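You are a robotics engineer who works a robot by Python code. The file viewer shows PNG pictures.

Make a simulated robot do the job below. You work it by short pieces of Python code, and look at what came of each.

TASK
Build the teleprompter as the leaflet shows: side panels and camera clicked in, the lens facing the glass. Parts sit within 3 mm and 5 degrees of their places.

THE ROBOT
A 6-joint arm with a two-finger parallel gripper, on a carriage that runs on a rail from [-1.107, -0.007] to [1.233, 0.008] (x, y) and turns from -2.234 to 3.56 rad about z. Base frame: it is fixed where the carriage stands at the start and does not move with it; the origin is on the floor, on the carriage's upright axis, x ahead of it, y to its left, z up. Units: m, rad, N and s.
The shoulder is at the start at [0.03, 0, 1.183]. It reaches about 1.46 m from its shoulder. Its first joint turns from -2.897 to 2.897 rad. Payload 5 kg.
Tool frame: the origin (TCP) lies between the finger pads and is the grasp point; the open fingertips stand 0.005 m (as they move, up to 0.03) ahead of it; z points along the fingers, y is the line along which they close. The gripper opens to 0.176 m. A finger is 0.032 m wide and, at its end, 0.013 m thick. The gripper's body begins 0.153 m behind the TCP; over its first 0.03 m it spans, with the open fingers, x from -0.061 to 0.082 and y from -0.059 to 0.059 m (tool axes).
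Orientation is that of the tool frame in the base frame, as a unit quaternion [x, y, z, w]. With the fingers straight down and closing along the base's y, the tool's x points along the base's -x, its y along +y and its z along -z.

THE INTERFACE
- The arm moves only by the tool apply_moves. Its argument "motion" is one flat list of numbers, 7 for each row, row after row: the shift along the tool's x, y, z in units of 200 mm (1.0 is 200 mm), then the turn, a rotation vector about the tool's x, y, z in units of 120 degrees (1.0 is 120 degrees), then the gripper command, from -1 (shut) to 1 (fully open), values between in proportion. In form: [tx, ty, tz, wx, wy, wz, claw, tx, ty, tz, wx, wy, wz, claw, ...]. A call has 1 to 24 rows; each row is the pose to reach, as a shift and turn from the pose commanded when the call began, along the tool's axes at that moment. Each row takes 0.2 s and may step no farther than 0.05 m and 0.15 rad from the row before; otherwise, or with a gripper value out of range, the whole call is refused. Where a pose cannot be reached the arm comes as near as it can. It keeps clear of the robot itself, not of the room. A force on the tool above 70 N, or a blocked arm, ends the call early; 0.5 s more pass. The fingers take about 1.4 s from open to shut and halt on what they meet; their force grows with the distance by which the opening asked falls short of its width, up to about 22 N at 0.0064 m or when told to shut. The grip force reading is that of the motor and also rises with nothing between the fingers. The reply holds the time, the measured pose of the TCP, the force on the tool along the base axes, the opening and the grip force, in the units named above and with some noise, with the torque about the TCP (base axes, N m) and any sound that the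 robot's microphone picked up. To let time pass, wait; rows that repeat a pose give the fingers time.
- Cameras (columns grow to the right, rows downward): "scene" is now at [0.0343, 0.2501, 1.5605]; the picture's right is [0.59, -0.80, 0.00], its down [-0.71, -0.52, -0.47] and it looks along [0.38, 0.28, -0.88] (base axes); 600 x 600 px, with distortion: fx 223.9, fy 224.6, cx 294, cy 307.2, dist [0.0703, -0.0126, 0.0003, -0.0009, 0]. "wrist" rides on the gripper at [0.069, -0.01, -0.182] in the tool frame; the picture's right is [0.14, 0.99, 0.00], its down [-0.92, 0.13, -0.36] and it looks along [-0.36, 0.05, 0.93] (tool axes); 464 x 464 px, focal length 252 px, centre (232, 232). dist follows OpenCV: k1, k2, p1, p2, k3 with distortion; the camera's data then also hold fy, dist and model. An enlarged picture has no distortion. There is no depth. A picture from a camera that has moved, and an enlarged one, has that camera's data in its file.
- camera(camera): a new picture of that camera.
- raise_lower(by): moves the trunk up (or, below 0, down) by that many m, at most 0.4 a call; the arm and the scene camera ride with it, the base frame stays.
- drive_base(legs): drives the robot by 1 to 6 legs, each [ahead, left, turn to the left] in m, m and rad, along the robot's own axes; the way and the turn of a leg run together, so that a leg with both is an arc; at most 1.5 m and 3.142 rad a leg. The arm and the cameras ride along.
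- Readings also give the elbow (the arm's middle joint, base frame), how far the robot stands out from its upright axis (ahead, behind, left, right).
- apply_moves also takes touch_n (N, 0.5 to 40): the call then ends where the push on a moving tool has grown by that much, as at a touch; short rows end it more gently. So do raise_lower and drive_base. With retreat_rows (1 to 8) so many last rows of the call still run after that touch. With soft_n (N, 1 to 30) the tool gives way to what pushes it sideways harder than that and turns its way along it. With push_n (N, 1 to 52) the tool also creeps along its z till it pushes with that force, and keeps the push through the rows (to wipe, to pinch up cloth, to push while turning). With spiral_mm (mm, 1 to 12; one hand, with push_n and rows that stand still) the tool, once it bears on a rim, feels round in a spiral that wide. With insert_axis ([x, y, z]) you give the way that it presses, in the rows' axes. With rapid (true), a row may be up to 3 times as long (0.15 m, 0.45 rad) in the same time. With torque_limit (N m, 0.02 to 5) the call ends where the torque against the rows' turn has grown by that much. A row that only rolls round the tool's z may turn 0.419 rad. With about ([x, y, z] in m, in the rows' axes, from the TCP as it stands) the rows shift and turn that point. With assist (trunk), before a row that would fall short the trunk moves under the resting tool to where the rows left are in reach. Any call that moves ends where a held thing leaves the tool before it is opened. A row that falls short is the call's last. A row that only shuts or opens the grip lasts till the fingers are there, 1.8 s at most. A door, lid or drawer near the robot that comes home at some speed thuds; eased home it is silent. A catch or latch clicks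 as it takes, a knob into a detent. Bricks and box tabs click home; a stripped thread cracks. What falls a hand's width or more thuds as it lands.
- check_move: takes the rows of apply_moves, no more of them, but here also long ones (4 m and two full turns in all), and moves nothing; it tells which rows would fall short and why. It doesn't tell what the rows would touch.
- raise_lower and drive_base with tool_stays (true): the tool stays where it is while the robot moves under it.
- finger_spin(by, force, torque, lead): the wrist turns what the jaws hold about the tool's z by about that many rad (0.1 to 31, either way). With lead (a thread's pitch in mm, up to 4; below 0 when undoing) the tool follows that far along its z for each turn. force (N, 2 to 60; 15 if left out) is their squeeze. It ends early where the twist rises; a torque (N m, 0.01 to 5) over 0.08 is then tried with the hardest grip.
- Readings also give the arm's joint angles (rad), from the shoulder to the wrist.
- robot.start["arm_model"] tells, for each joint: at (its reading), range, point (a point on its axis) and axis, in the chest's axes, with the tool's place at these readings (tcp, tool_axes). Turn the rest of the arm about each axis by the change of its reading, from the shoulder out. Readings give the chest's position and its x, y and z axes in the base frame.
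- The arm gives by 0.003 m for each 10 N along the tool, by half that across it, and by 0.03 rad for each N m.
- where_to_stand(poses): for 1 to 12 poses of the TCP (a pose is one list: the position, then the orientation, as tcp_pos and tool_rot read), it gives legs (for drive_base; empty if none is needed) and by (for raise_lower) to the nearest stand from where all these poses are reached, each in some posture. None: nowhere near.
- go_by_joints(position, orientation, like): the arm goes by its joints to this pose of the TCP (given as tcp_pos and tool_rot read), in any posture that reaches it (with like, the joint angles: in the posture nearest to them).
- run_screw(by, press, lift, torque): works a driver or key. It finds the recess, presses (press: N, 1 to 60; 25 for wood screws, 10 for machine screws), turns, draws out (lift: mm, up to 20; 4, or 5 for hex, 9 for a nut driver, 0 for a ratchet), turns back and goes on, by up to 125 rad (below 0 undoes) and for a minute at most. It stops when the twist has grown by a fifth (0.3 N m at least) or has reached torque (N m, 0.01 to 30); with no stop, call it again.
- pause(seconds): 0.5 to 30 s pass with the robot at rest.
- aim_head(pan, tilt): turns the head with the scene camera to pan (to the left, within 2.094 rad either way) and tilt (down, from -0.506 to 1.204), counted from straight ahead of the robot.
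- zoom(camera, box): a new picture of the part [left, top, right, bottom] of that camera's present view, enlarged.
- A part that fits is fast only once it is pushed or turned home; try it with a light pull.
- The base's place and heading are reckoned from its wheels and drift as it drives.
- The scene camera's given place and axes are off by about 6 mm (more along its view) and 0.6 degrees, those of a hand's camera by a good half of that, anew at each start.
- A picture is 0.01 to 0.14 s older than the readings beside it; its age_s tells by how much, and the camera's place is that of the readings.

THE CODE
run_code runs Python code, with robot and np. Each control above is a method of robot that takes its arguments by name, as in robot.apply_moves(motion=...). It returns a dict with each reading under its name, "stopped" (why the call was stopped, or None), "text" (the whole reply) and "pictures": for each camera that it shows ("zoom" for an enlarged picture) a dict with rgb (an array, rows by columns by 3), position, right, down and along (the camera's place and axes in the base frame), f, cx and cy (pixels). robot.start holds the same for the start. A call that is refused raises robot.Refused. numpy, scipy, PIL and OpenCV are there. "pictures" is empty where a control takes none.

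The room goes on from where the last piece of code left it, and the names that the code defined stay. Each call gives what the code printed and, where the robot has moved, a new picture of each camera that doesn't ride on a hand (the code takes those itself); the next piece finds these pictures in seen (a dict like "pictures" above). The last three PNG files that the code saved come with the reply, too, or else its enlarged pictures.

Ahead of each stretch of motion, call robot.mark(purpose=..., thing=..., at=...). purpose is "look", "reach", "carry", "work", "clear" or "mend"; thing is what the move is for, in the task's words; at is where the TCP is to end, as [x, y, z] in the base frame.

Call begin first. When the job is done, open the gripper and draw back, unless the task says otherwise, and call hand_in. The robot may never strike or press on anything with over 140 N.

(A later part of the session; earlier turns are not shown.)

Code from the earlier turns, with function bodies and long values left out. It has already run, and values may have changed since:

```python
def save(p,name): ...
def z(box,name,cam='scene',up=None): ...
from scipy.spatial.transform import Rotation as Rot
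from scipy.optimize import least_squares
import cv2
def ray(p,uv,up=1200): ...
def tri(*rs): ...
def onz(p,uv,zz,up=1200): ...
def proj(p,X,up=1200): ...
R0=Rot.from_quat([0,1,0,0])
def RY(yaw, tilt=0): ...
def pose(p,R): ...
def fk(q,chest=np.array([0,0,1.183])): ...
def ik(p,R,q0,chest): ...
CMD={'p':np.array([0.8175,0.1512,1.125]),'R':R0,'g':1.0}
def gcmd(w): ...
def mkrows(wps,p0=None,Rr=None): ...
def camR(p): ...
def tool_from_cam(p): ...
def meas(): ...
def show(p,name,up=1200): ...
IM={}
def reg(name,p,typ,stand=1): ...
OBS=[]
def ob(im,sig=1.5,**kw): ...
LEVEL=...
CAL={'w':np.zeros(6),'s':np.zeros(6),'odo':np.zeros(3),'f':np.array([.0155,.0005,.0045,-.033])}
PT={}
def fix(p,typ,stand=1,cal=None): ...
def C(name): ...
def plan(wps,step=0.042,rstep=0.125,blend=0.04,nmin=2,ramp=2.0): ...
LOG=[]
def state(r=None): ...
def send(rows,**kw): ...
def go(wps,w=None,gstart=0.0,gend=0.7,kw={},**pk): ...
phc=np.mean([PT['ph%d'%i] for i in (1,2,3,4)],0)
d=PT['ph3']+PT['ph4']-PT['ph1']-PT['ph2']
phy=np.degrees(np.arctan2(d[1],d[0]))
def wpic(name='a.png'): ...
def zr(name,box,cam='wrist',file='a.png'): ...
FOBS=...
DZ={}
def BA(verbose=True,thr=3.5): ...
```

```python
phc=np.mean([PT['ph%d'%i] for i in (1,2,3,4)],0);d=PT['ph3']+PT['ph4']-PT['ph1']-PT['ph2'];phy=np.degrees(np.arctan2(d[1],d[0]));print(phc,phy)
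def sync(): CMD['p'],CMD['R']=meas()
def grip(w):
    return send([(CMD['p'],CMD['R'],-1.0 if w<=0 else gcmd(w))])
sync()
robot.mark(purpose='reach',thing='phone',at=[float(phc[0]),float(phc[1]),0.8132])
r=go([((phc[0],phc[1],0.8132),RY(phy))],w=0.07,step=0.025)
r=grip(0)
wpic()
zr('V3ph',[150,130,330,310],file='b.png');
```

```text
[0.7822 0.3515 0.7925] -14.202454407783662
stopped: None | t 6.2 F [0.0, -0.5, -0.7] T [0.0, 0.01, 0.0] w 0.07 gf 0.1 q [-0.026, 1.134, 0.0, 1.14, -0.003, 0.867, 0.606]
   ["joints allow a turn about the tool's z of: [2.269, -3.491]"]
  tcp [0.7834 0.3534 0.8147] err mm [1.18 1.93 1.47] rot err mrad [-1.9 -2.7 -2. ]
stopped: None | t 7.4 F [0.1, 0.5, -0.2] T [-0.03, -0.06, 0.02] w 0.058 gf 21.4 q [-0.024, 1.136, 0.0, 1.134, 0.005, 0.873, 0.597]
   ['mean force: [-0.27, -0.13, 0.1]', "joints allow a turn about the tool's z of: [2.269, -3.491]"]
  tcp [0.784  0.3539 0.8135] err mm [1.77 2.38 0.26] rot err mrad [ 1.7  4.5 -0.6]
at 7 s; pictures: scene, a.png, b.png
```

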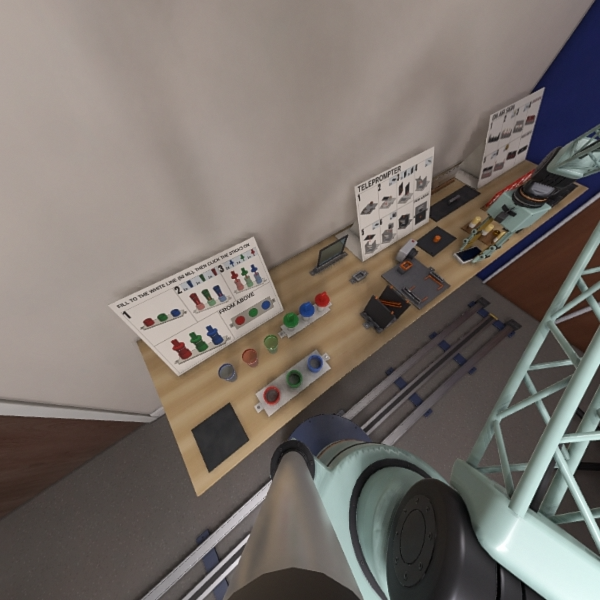

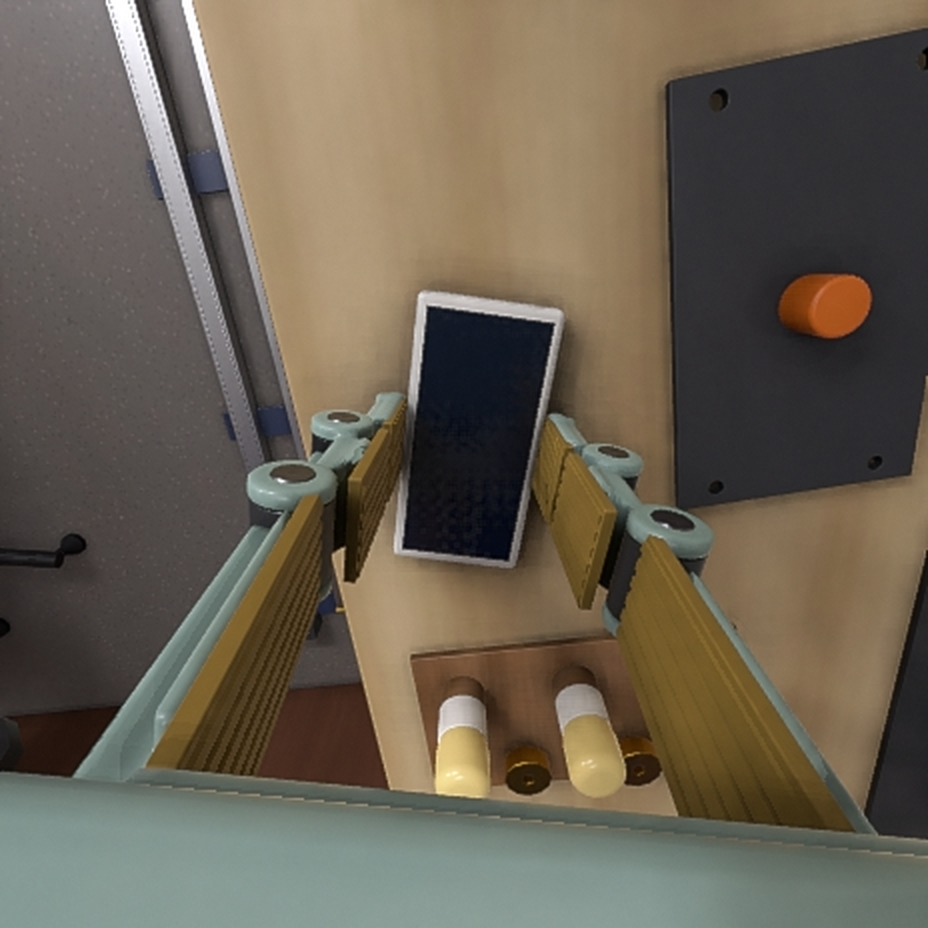

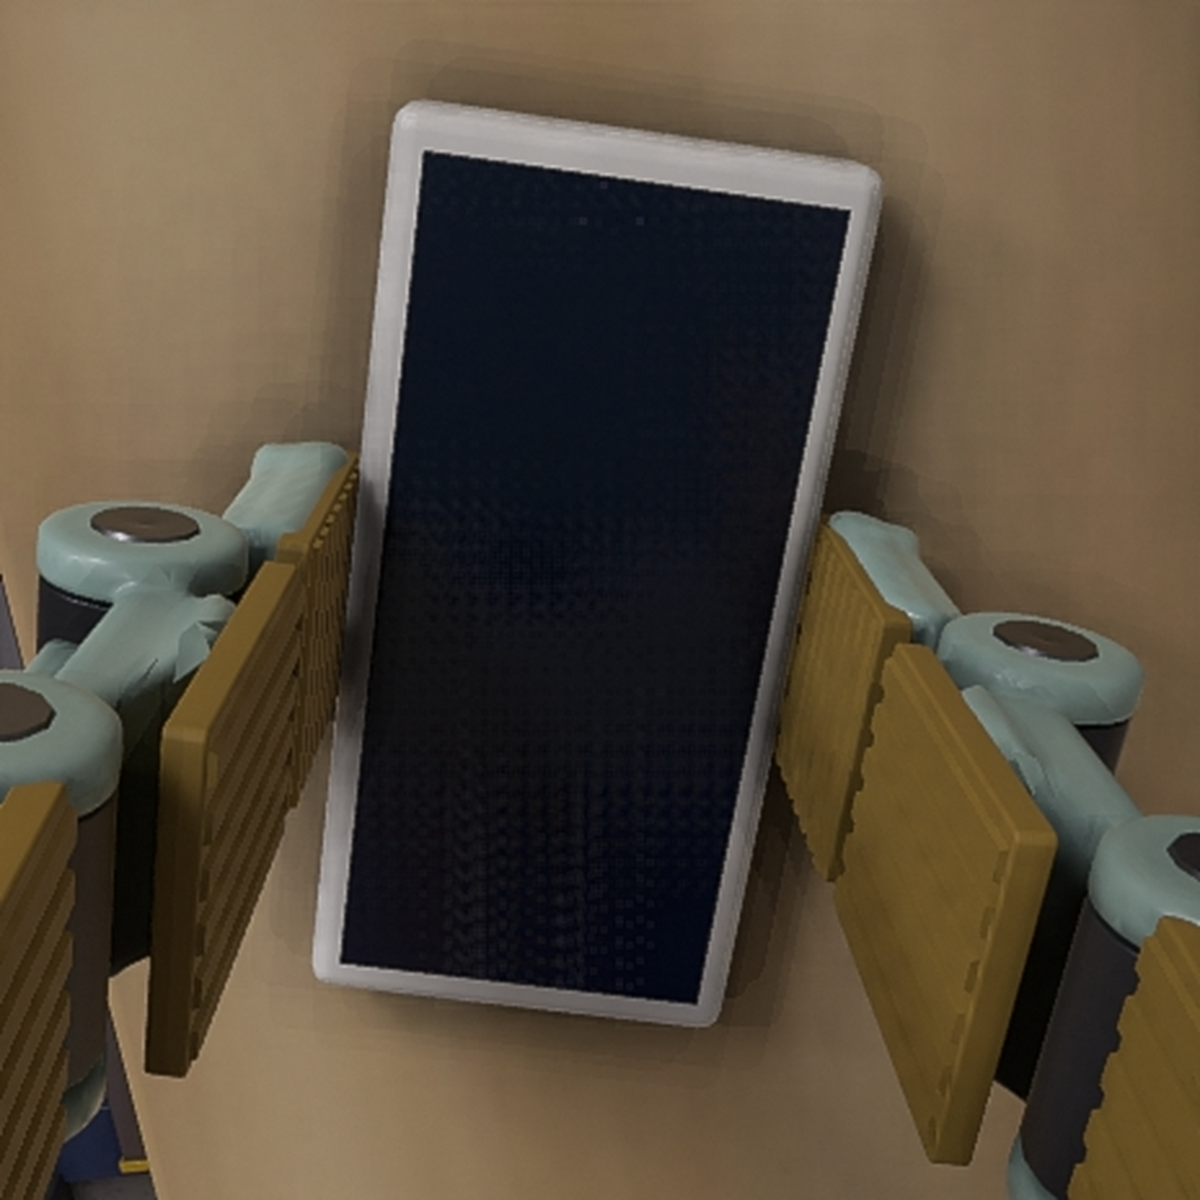

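```python
zr('V3lid',[254,20,464,230],file='a.png');zr('V3lid2',[324,130,464,270],file='b.png')
for im in ['V3ph','V3lid','V3lid2']:
    for n in PT:
        uv=proj(C(im),PT[n])
        if 0<uv[0]<1200 and 0<uv[1]<1200: print(im,n,uv.round(1))
def fitpose(model,obs,p0,R0_,prior=None):
    """model: name->xyz; obs: [(im,name,uv)]"""
    cs={o[0]:C(o[0]) for o in obs}
    def f(x):
        Rr=Rot.from_rotvec(x[3:])*R0_
        out=np.concatenate([proj(cs[im],p0+x[:3]+Rr.apply(model[n]))-uv for im,n,uv in obs])
        return out if prior is None else np.r_[out,1.5*x/np.array(prior)]
    s=least_squares(f,np.zeros(6),x_scale=.001);print('  fit res',s.fun[:2*len(obs)].round(1))
    return p0+s.x[:3],Rot.from_rotvec(s.x[3:])*R0_
L=np.linalg.norm(PT['ph3']+PT['ph4']-PT['ph1']-PT['ph2'])/2;Wd=np.linalg.norm(PT['ph2']+PT['ph4']-PT['ph1']-PT['ph3'])/2;print(L,Wd)
PHM={'1':(-L/2,-Wd/2,0),'2':(-L/2,Wd/2,0),'3':(L/2,-Wd/2,0),'4':(L/2,Wd/2,0)}
pp,pR=fitpose(PHM,[('V3ph','1',(424,151)),('V3ph','2',(851,211)),('V3ph','3',(340,963)),('V3ph','4',(698,1004))],phc,Rot.from_euler('z',phy,degrees=True))
print(pp,pR.as_euler('xyz',degrees=True));tp,tR=meas();print('in tool',tR.inv().apply(pp-tp),(tR.inv()*pR*R0).as_rotvec(degrees=True))
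for r in LOG: print(r['tcp_pos'],r['tool_rot'],r['chest position'])
```

```text
V3ph ph1 [402.7 141.2]
V3ph ph2 [829.1 202.7]
V3ph ph3 [322.6 953.7]
V3ph ph4 [678.5 996.5]
V3lid knob [939.2 752. ]
V3lid lc1 [452.3 103.7]
V3lid lh1 [589.6 160.7]
V3lid lh2 [1185.4   41.6]
V3lid lh4 [1039.  1199.8]
V3lid ph2 [116.3 802.4]
V3lid2 knob [808.8 185.3]
V3lid2 lc3 [ 122.1 1057.3]
V3lid2 lc4 [1114.9  909.3]
V3lid2 lh3 [277.5 962.8]
V3lid2 lh4 [958.5 857. ]
0.1081817637554585 0.049972870516012895
  fit res [-0.   0.1  0.1 -0.3  0.5  0.1 -0.6  0.1]
[0.7834 0.3539 0.7934] [ -0.1801   0.2581 -14.1582]
in tool [ 0.0005 -0.0001  0.0201] [ 0.2096 -0.014  -0.0772]
[0.7845, 0.3506, 0.8655] [0.125, 0.992, -0.001, 0.002] [-0.1795, -0.0012, 1.1825]
[0.7837, 0.3525, 0.8154] [0.125, 0.992, -0.001, 0.001] [-0.1796, -0.0012, 1.1825]
[0.7837, 0.3528, 0.815] [0.125, 0.992, 0.001, -0.002] [-0.1796, -0.0011, 1.1825]
at 7 s; pictures: a.png, b.png
```

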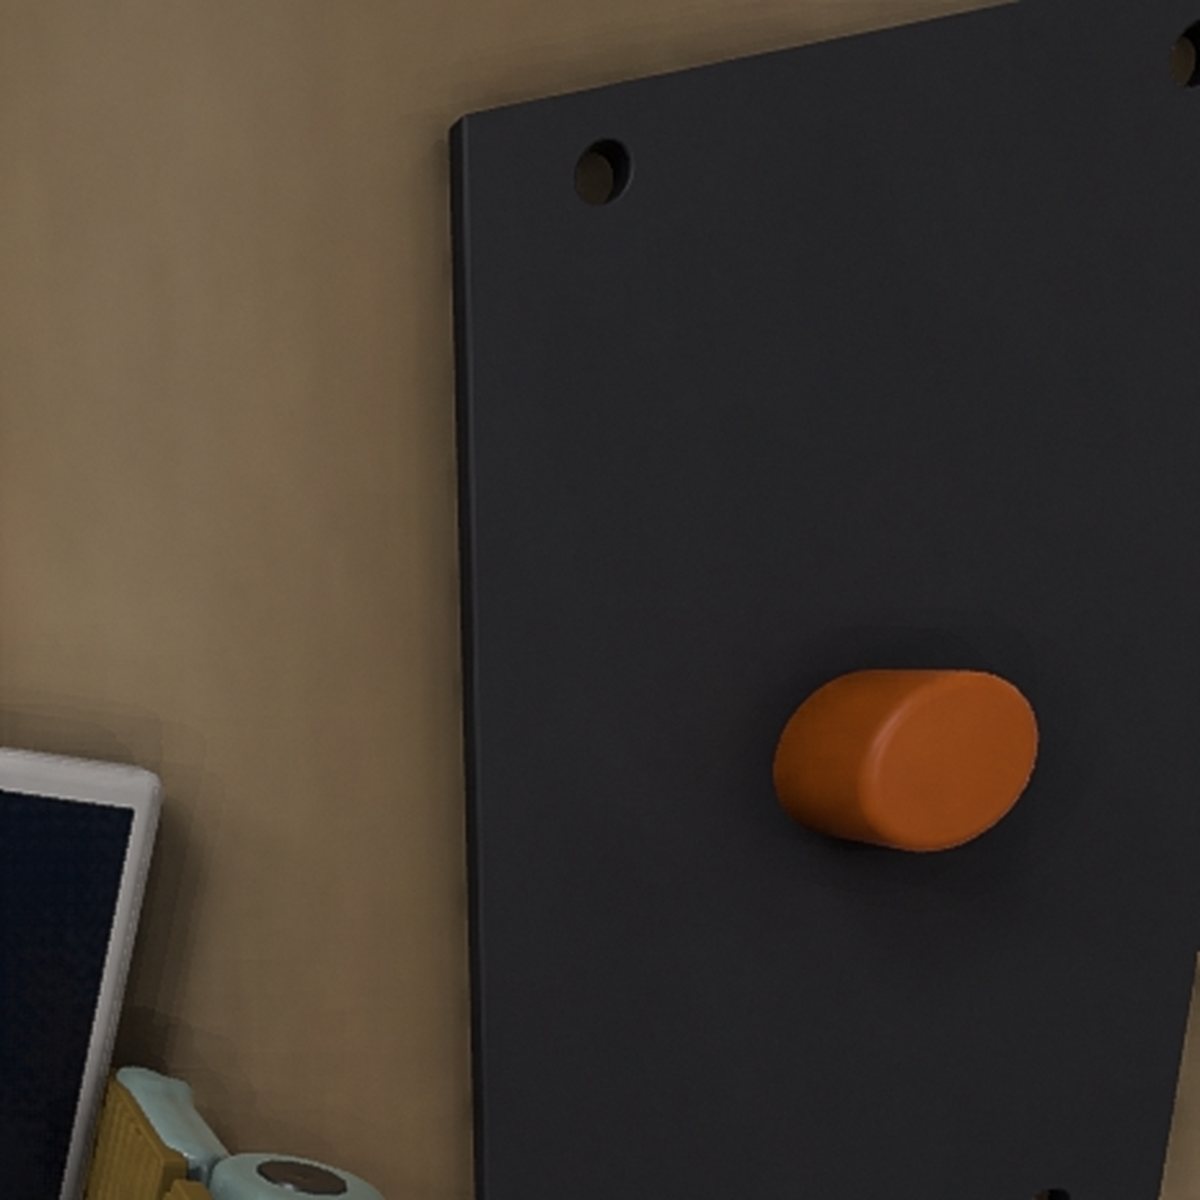

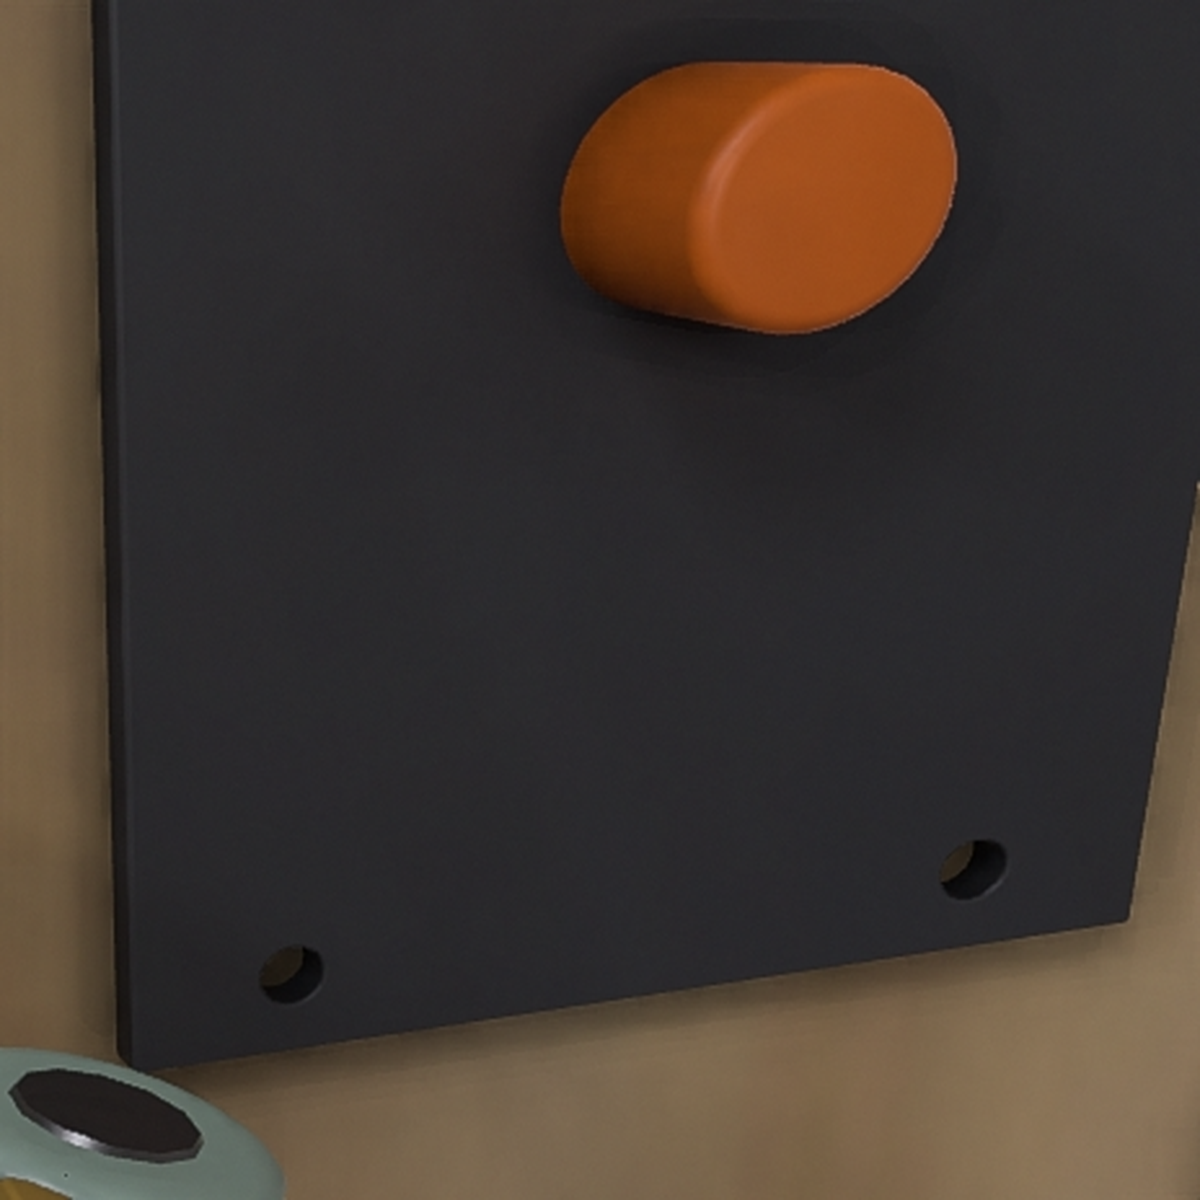

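```python
ob('V3lid',knob=(952,761),lc1=(466,115),lh1=(604,172))
ob('V3lid2',knob=(829,198),lc3=(133,1071),lc4=(1129,918),lh3=(292,974),lh4=(974,869))
ob('V3ph',q1=(424,151),q2=(851,211),q3=(340,963),q4=(698,1004))
OBS[:]=[o for o in OBS if o[1] not in('q1','q2','q3','q4')]
import re
def grp(im):
    return 'W' if im[0]=='W' else re.match(r'[A-Z]\d+',im).group(0)
VE={}
_tc={}
def fix(p,typ,stand=1,cal=None,ve=None):
    cal=cal or CAL
    if id(p) not in _tc: _tc[id(p)]=(p,camR(p),tool_from_cam(p)[0])
    _,Rm,tp=_tc[id(p)];e=cal[typ]
    o=np.array(p['position'])+Rm@e[:3];Rm=Rm@cv2.Rodrigues(np.array(e[3:]))[0]
    if ve is not None:
        Z=cv2.Rodrigues(np.array(ve[3:]))[0]
        c=tp if typ=='w' else o
        o=c+Z@(o-c)+ve[:3];Rm=Z@Rm
    if stand==0:
        Z=cv2.Rodrigues(np.array([0,0,cal['odo'][2]]))[0];o=Z@o+[cal['odo'][0],cal['odo'][1],0];Rm=Z@Rm
    q=dict(p);q.update(position=o,right=Rm[:,0],down=Rm[:,1],along=Rm[:,2]);return q
def C(name): return fix(*IM[name],ve=VE.get(grp(name)))
def truetool(name):
    tp,tR=tool_from_cam(IM[name][0]);ve=VE.get(grp(name),np.zeros(6));return tp+ve[:3],Rot.from_rotvec(ve[3:])*tR
def BA(verbose=True,thr=3.5,sp=.001,sr=.002):
    names=sorted({o[1] for o in OBS})
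    for n in names:
        if n not in PT:
            rs=[ray(C(o[0]),o[2]) for o in OBS if o[1]==n]
            PT[n]=tri(*rs)[0] if len({tuple(r[0].round(2)) for r in rs})>1 else rs[0][0]+rs[0][1]*(0.785-rs[0][0][2])/rs[0][1][2]
    ix={n:i for i,n in enumerate(names)}
    ws=sorted({o[3] for o in FOBS}-{.1763});nw=len(ws);N1=19+nw
    ims=sorted({o[0] for o in OBS});gs=sorted({grp(i) for i in ims});N0=N1+6*len(gs)
    byim={im:[o for o in OBS if o[0]==im] for im in ims}
    bi={im:([ix[o[1]] for o in byim[im]],np.array([o[2] for o in byim[im]]),np.array([o[3] for o in byim[im]])[:,None]) for im in ims}
    fims={o[0] for o in FOBS};tools={im:tool_from_cam(IM[im][0]) for im in fims};tools={k:(v[0],v[1].as_matrix()) for k,v in tools.items()}
    def unpack(x): return {'w':x[:6],'s':x[6:12],'odo':x[12:15],'f':x[15:19]},dict(zip(ws,x[19:N1])),dict(zip(gs,x[N1:N0].reshape(-1,6))),x[N0:].reshape(-1,3)
    def res(x,det=False):
        cal,dz,ve,P=unpack(x);out=[];lab=[]
        for im in ims:
            e=proj(fix(*IM[im],cal=cal,ve=ve[grp(im)]),P[bi[im][0]])-bi[im][1]
            out.append((e/bi[im][2]).ravel())
            if det: lab+=[(im,o[1],ee) for o,ee in zip(byim[im],e)]
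        cs={im:fix(*IM[im],cal=cal) for im in fims}
        for im,(sx,sy,k),uv,w in FOBS:
            tp,tR=tools[im];f=cal['f']
            e=proj(cs[im],tp+tR@np.array([sx*f[0],sy*(w/2+f[1]),f[2+k]+dz.get(w,0)]))-uv
            out.append(e/6)
        for g in LEVEL:
            zz=np.array([P[ix[n],2] for n in g if n in ix]);out.append((zz-zz.mean())/0.0002)
        out+=[cal['w']/[.002,.002,.003,.004,.004,.004],cal['s']/[.004,.004,.008,.008,.008,.008],cal['odo']/[.003,.002,.005],(cal['f']-[.0155,.0008,.0045,-.033])/[.0007,.001,.001,.02]]
        out+=[ve[g]/[sp,sp,sp,sr,sr,sr] for g in gs]
        return lab if det else np.concatenate(out)
    x0=np.r_[CAL['w'],CAL['s'],CAL['odo'],CAL['f'],[DZ.get(w,.02) for w in ws],np.concatenate([VE.get(g,np.zeros(6)) for g in gs]),np.array([PT[n] for n in names]).ravel()]
    s=least_squares(res,x0,x_scale=0.001,loss='soft_l1',f_scale=2,max_nfev=25)
    cal,dz,ve,P=unpack(s.x);CAL.update(cal);DZ.update(dz);VE.update(ve)
    for n in names: PT[n]=P[ix[n]]
    cov=np.linalg.pinv(s.jac.T@s.jac);sd=np.sqrt(np.diag(cov))
    print('rms',np.sqrt(np.mean(s.fun**2)),{k:(1000*v).round(2) for k,v in CAL.items()},DZ);print('sd',(1000*sd[:N1]).round(2))
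    for g in gs: print(g,(1000*VE[g]).round(1))
    for l in res(s.x,True):
        if np.linalg.norm(l[2])>thr: print('  res',l)
    for n in names:
        if verbose is True or (verbose and re.match(verbose,n)): print(n,PT[n],(1000*sd[N0+3*ix[n]:N0+3+3*ix[n]]).round(1))
BA('ph|k|b|s')
for i in range(3):
    print(robot.camera(camera='wrist')['pictures']['wrist']['position'])
```

```text
rms 0.5455708387096144 {'w': array([-2.22, -1.29,  0.57,  0.63, -1.73,  2.73]), 's': array([-0.94,  8.84, -4.73,  2.8 ,  8.5 ,  3.36]), 'odo': array([-0.14,  0.69, -0.12]), 'f': array([ 15.76,   1.21,   4.23, -38.2 ])} {0.0801: np.float64(0.024020169049520063)}
sd [0.41 0.5  1.35 1.82 1.82 1.25 2.23 2.21 2.67 2.21 2.11 2.16 1.23 1.19 1.45 0.15 0.47 0.96 1.03 0.8 ]
S0 [-0.2 -0.1  0.2 -1.2 -0.3 -0.5]
S1 [-0.1 -0.1 -0.3  1.   0.2  0.1]
V1 [ 1.1  0.2  0.7  0.  -1.2  0.7]
V2 [ 0.1  0.5 -0.1  1.  -0.6 -0.7]
V3 [-1.1 -0.8 -0.  -0.  -0.   0.6]
W [ 0.2  0.3 -0.4 -0.3 -0.8 -0.5]
bBL [0.4017 0.4924 0.788 ] [1.  0.9 1.8]
bFL [0.4038 0.2942 0.7881] [1.  0.8 1.8]
bFR [0.5857 0.2958 0.7881] [0.8 0.7 1.8]
btn [0.5875 0.5232 0.8462] [0.9 0.9 1.8]
kL1 [0.4646 0.3132 0.7928] [0.9 0.8 1.8]
kL2 [0.4641 0.3754 0.7929] [0.9 0.8 1.8]
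kR1 [0.5245 0.3134 0.7928] [0.9 0.7 1.8]
kR2 [0.5241 0.3756 0.7928] [0.9 0.7 1.8]
knob [0.7405 0.4917 0.8046] [0.9 0.8 1.8]
ph1 [0.7238 0.3411 0.7934] [0.8 0.7 1.8]
ph2 [0.7361 0.3895 0.7934] [0.9 0.7 1.8]
ph3 [0.8282 0.3148 0.7933] [1.  0.7 1.8]
ph4 [0.8405 0.3629 0.7933] [1.1 0.7 1.8]
sL [0.3896 0.3933 0.7859] [1.  0.8 1.8]
sR [0.5978 0.3952 0.7858] [0.8 0.7 1.8]
[0.7159 0.3602 0.9961]
[0.7159 0.3602 0.9961]
[0.7159 0.3602 0.9961]
at 7 s; pictures: none, as the robot has not moved
```

```python
BY=0.53
robot.mark(purpose='carry',thing='phone',at=[0.4948,0.3445,0.8215])
r=go([((CMD['p'][0],CMD['p'][1],0.875),CMD['R']),((0.4948,0.3445,0.875),RY(BY)),((0.4948,0.3445,0.842),RY(BY))],blend=0.04)
print(r['tcp_pos'])
wpic()
zr('V4ph',[140,110,330,300],file='b.png');zr('V4b',[264,60,464,260],file='c.png')
for im in ['V4ph','V4b']:
    for n in PT:
        uv=proj(C(im),PT[n])
        if 0<uv[0]<1200 and 0<uv[1]<1200: print(im,n,uv.round(1))
```

```text
stopped: stopped in row 8: the held thing left the tool; the commanded pose is now the measured one | t 9.3 F [-0.5, 0.1, 1.1] T [-0.04, -0.16, 0.02] w 0.0001 gf 16.7 q [-0.082, 0.888, 0.0, 1.604, 0.0, 0.632, 0.525]
   ["joints allow a turn about the tool's z of: [2.443, -3.491]", 'stopped in row 8: the held thing left the tool; the commanded pose is now the measured one']
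  tcp [0.637  0.3505 0.8774] err mm [0. 0. 0.] rot err mrad [0. 0. 0.]
[0.6368, 0.3498, 0.8785]
V4ph bFR [266.8 262.8]
V4ph lc1 [1061.   703.3]
V4ph lh1 [1146.8  744.7]
V4ph ph1 [ 539.  1023.4]
V4ph ph2 [ 786.4 1081.4]
V4ph sR [871.4 349.3]
V4b btn [1099.8  631. ]
V4b kR2 [  5.9 139.7]
V4b lc1 [264.  968.1]
V4b lc2 [804.7 946.7]
V4b lh1 [ 345.5 1007.4]
V4b lh2 [708.2 993.3]
V4b sR [ 83.9 631.8]
at 9 s; pictures: scene, a.png, b.png, c.png
```

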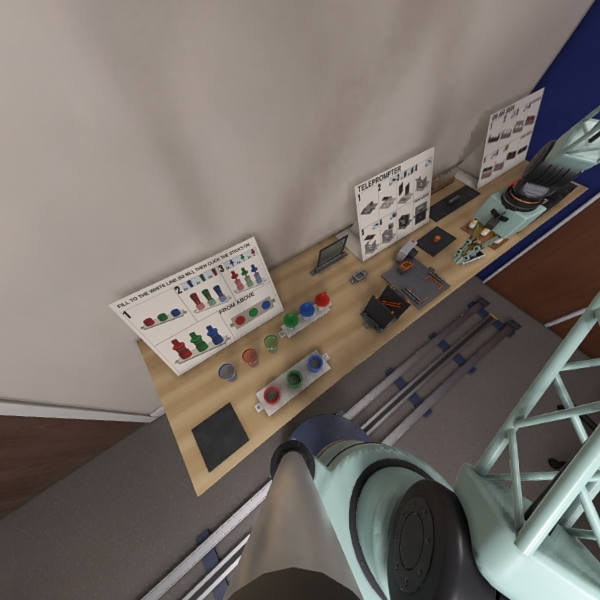

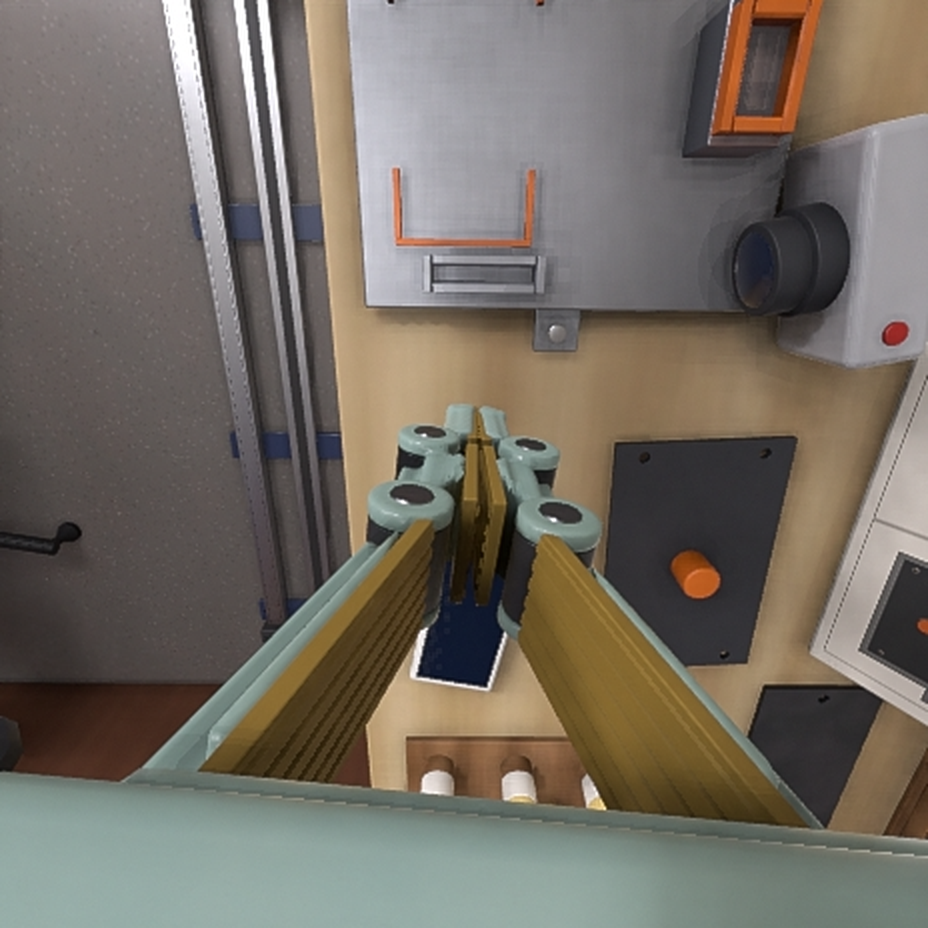

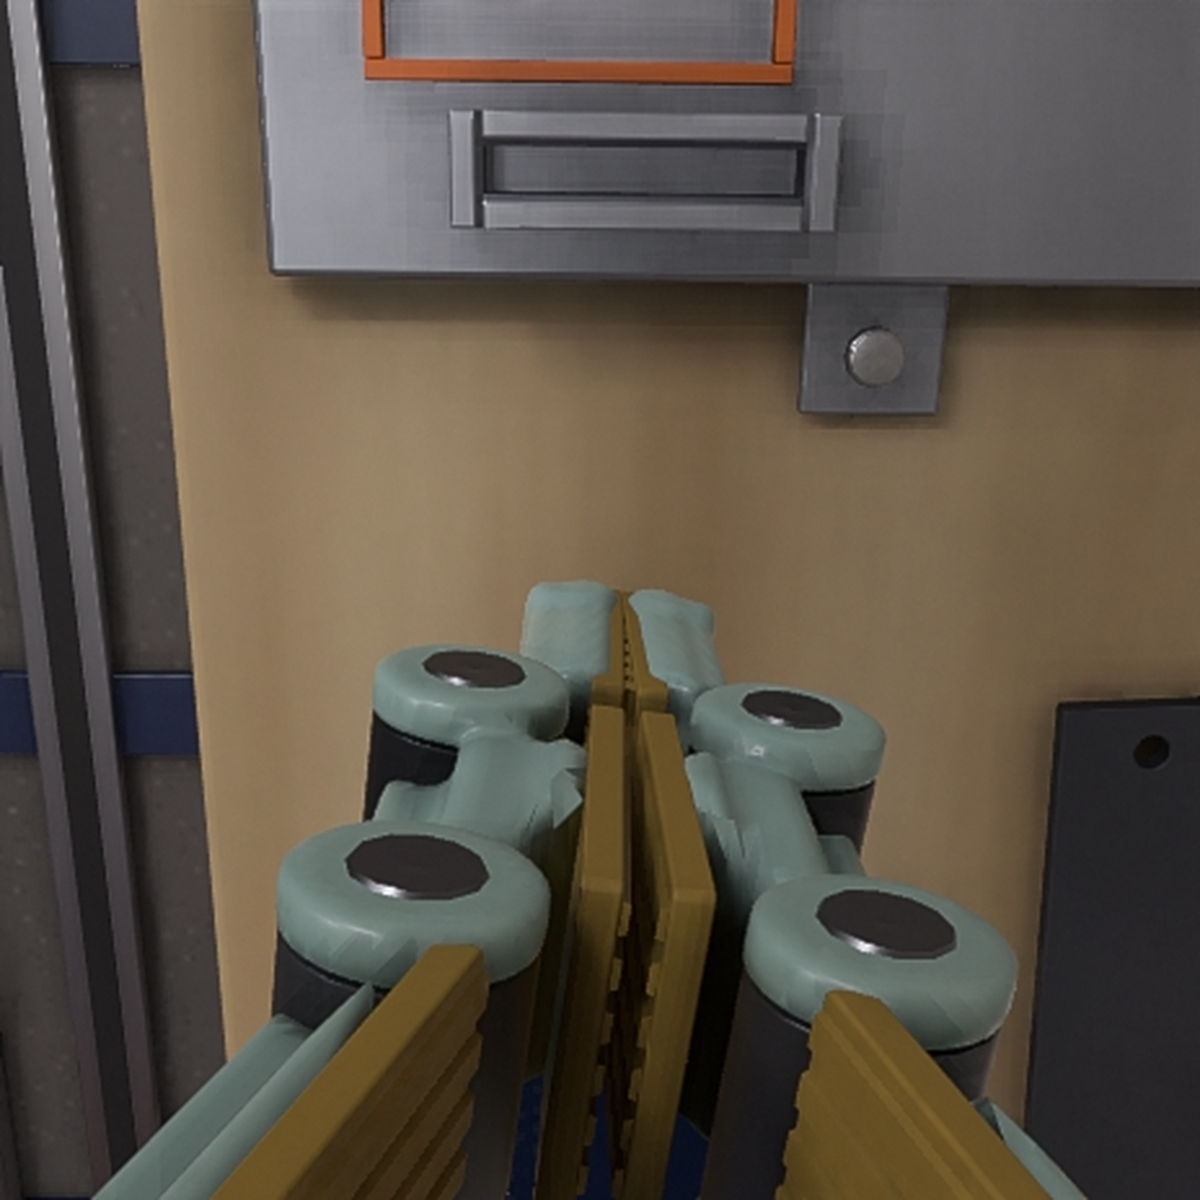

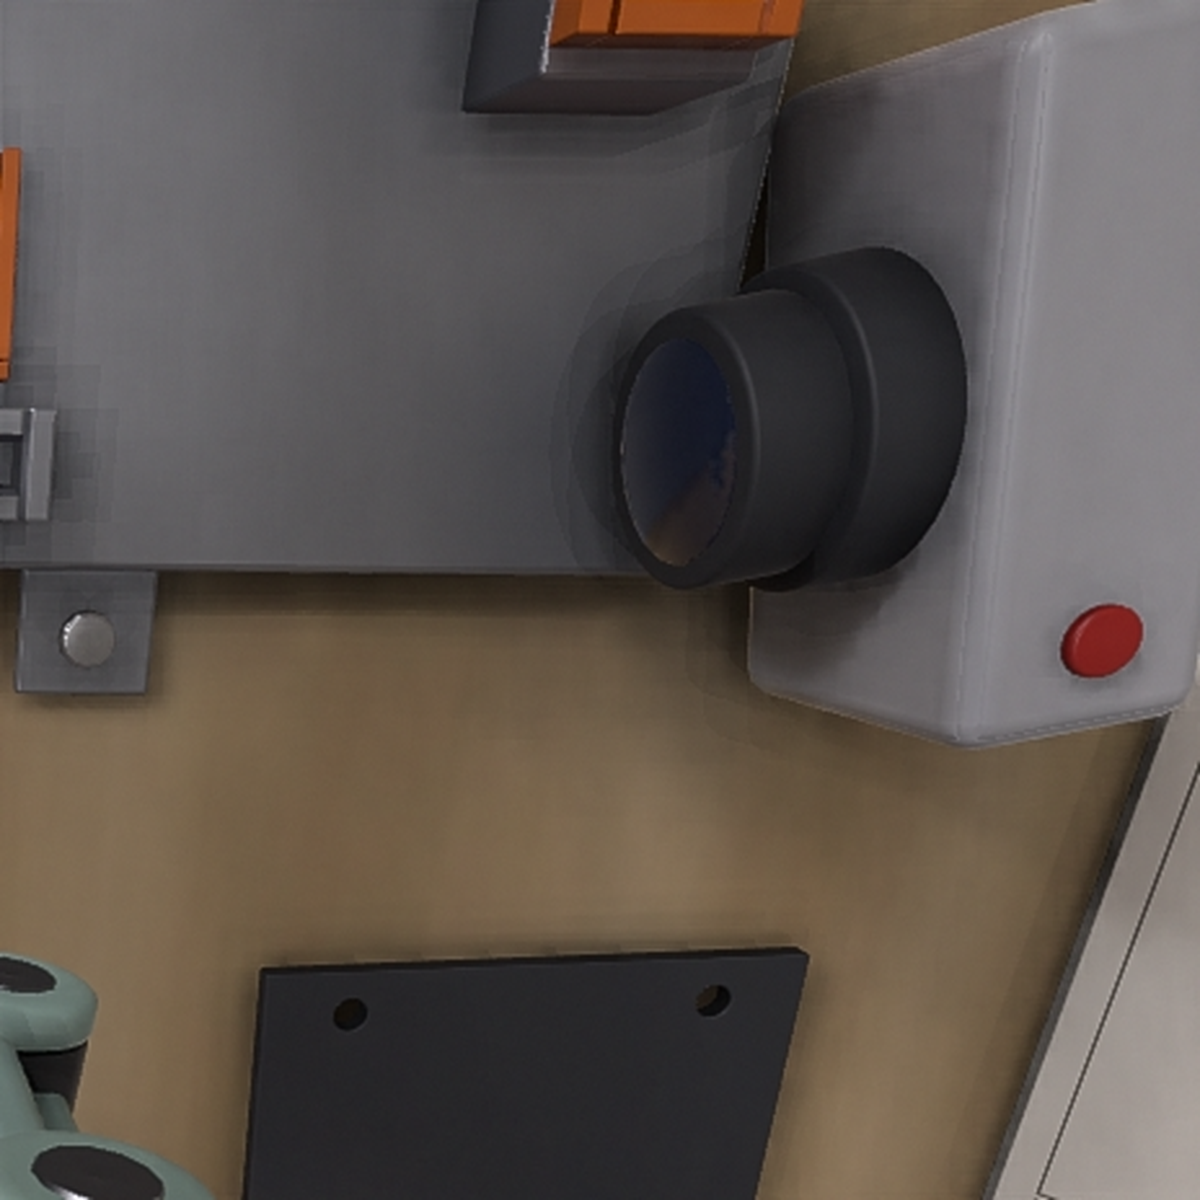

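```python
zr('S4ph',[435,220,505,290],cam='scene',file='a.png')
zr('V4ph2',[185,265,285,365],file='b.png')
zr('V4sock',[185,70,305,190],file='c.png')
def toolray(im,uv):
    p=fix(*IM[im]);tp,tR=tool_from_cam(IM[im][0]);o,d=ray(p,uv);return tR.inv().apply(o-tp),tR.inv().apply(d)
def ontool(im,uv,ax,val):
    o,d=toolray(im,uv);return o+d*(val-o[ax])/d[ax]
print('V3 tips',ontool('V3ph',(358,455),0,.0157),ontool('V3ph',(822,522),0,.0157))
print('V3 pad base',ontool('V3ph',(304,552),0,.0157),ontool('V3ph',(884,622),0,.0157),ontool('V3ph',(828,880),0,-.0157))
print('V2 tips',ontool('V2f',(197,231),0,.0157),ontool('V2f',(1005,340),0,.0157))
print('V2 pad base',ontool('V2f',(96,342),0,.0157),ontool('V2f',(1120,475),0,.0157),ontool('V2f',(1036,812),0,-.0157))
print('V4 tips',ontool('V4ph',(622,592),0,.0157),ontool('V4ph',(620,683),0,.0157),ontool('V4ph',(640,686),0,.0157))
print(LOG[-1]['text'])
```

```text
V3 tips [ 0.0157 -0.03    0.0287] [0.0157 0.0299 0.0261]
V3 pad base [ 0.0157 -0.031  -0.0144] [ 0.0157  0.0306 -0.0125] [-0.0157  0.0309 -0.012 ]
V2 tips [ 0.0157 -0.0406  0.0274] [0.0157 0.0404 0.027 ]
V2 pad base [ 0.0157 -0.0427 -0.0126] [ 0.0157  0.0423 -0.0124] [-0.0157  0.0419 -0.0135]
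V4 tips [ 0.0157 -0.0001  0.0259] [ 0.0157 -0.0013 -0.0139] [ 0.0157  0.0009 -0.0141]
t: 9.3
tcp_pos: [0.6368, 0.3498, 0.8785]
tool_rot: [0.057, 0.998, 0.003, 0.009]
force: [-0.5, 0.1, 1.1]
torque: [-0.04, -0.16, 0.02]
grip_width: 0.0001
gripper_force: 16.7
joint angles: [-0.082, 0.888, 0.0, 1.604, 0.0, 0.632, 0.525]
elbow: [0.3382, 0.2197, 1.5589]
joints allow a turn about the tool's z of: [2.443, -3.491]
trunk travel left (down, up): [-0.15, 0.2]
robot x, y, heading: [-0.1762, -0.0037, 0.322]
stands out: [1.601, 1.141, 0.493, 0.645]
chest position: [-0.1808, -0.0009, 1.1817]
chest axes: [[0.947, 0.3213, 0.0008], [-0.3213, 0.947, -0.0001], [-0.0008, -0.0001, 1.0]]
head pan, tilt: [0.635, 1.077]
stopped in row 8: the held thing left the tool; the commanded pose is now the measured one
at 9 s; pictures: a.png, b.png, c.png
```

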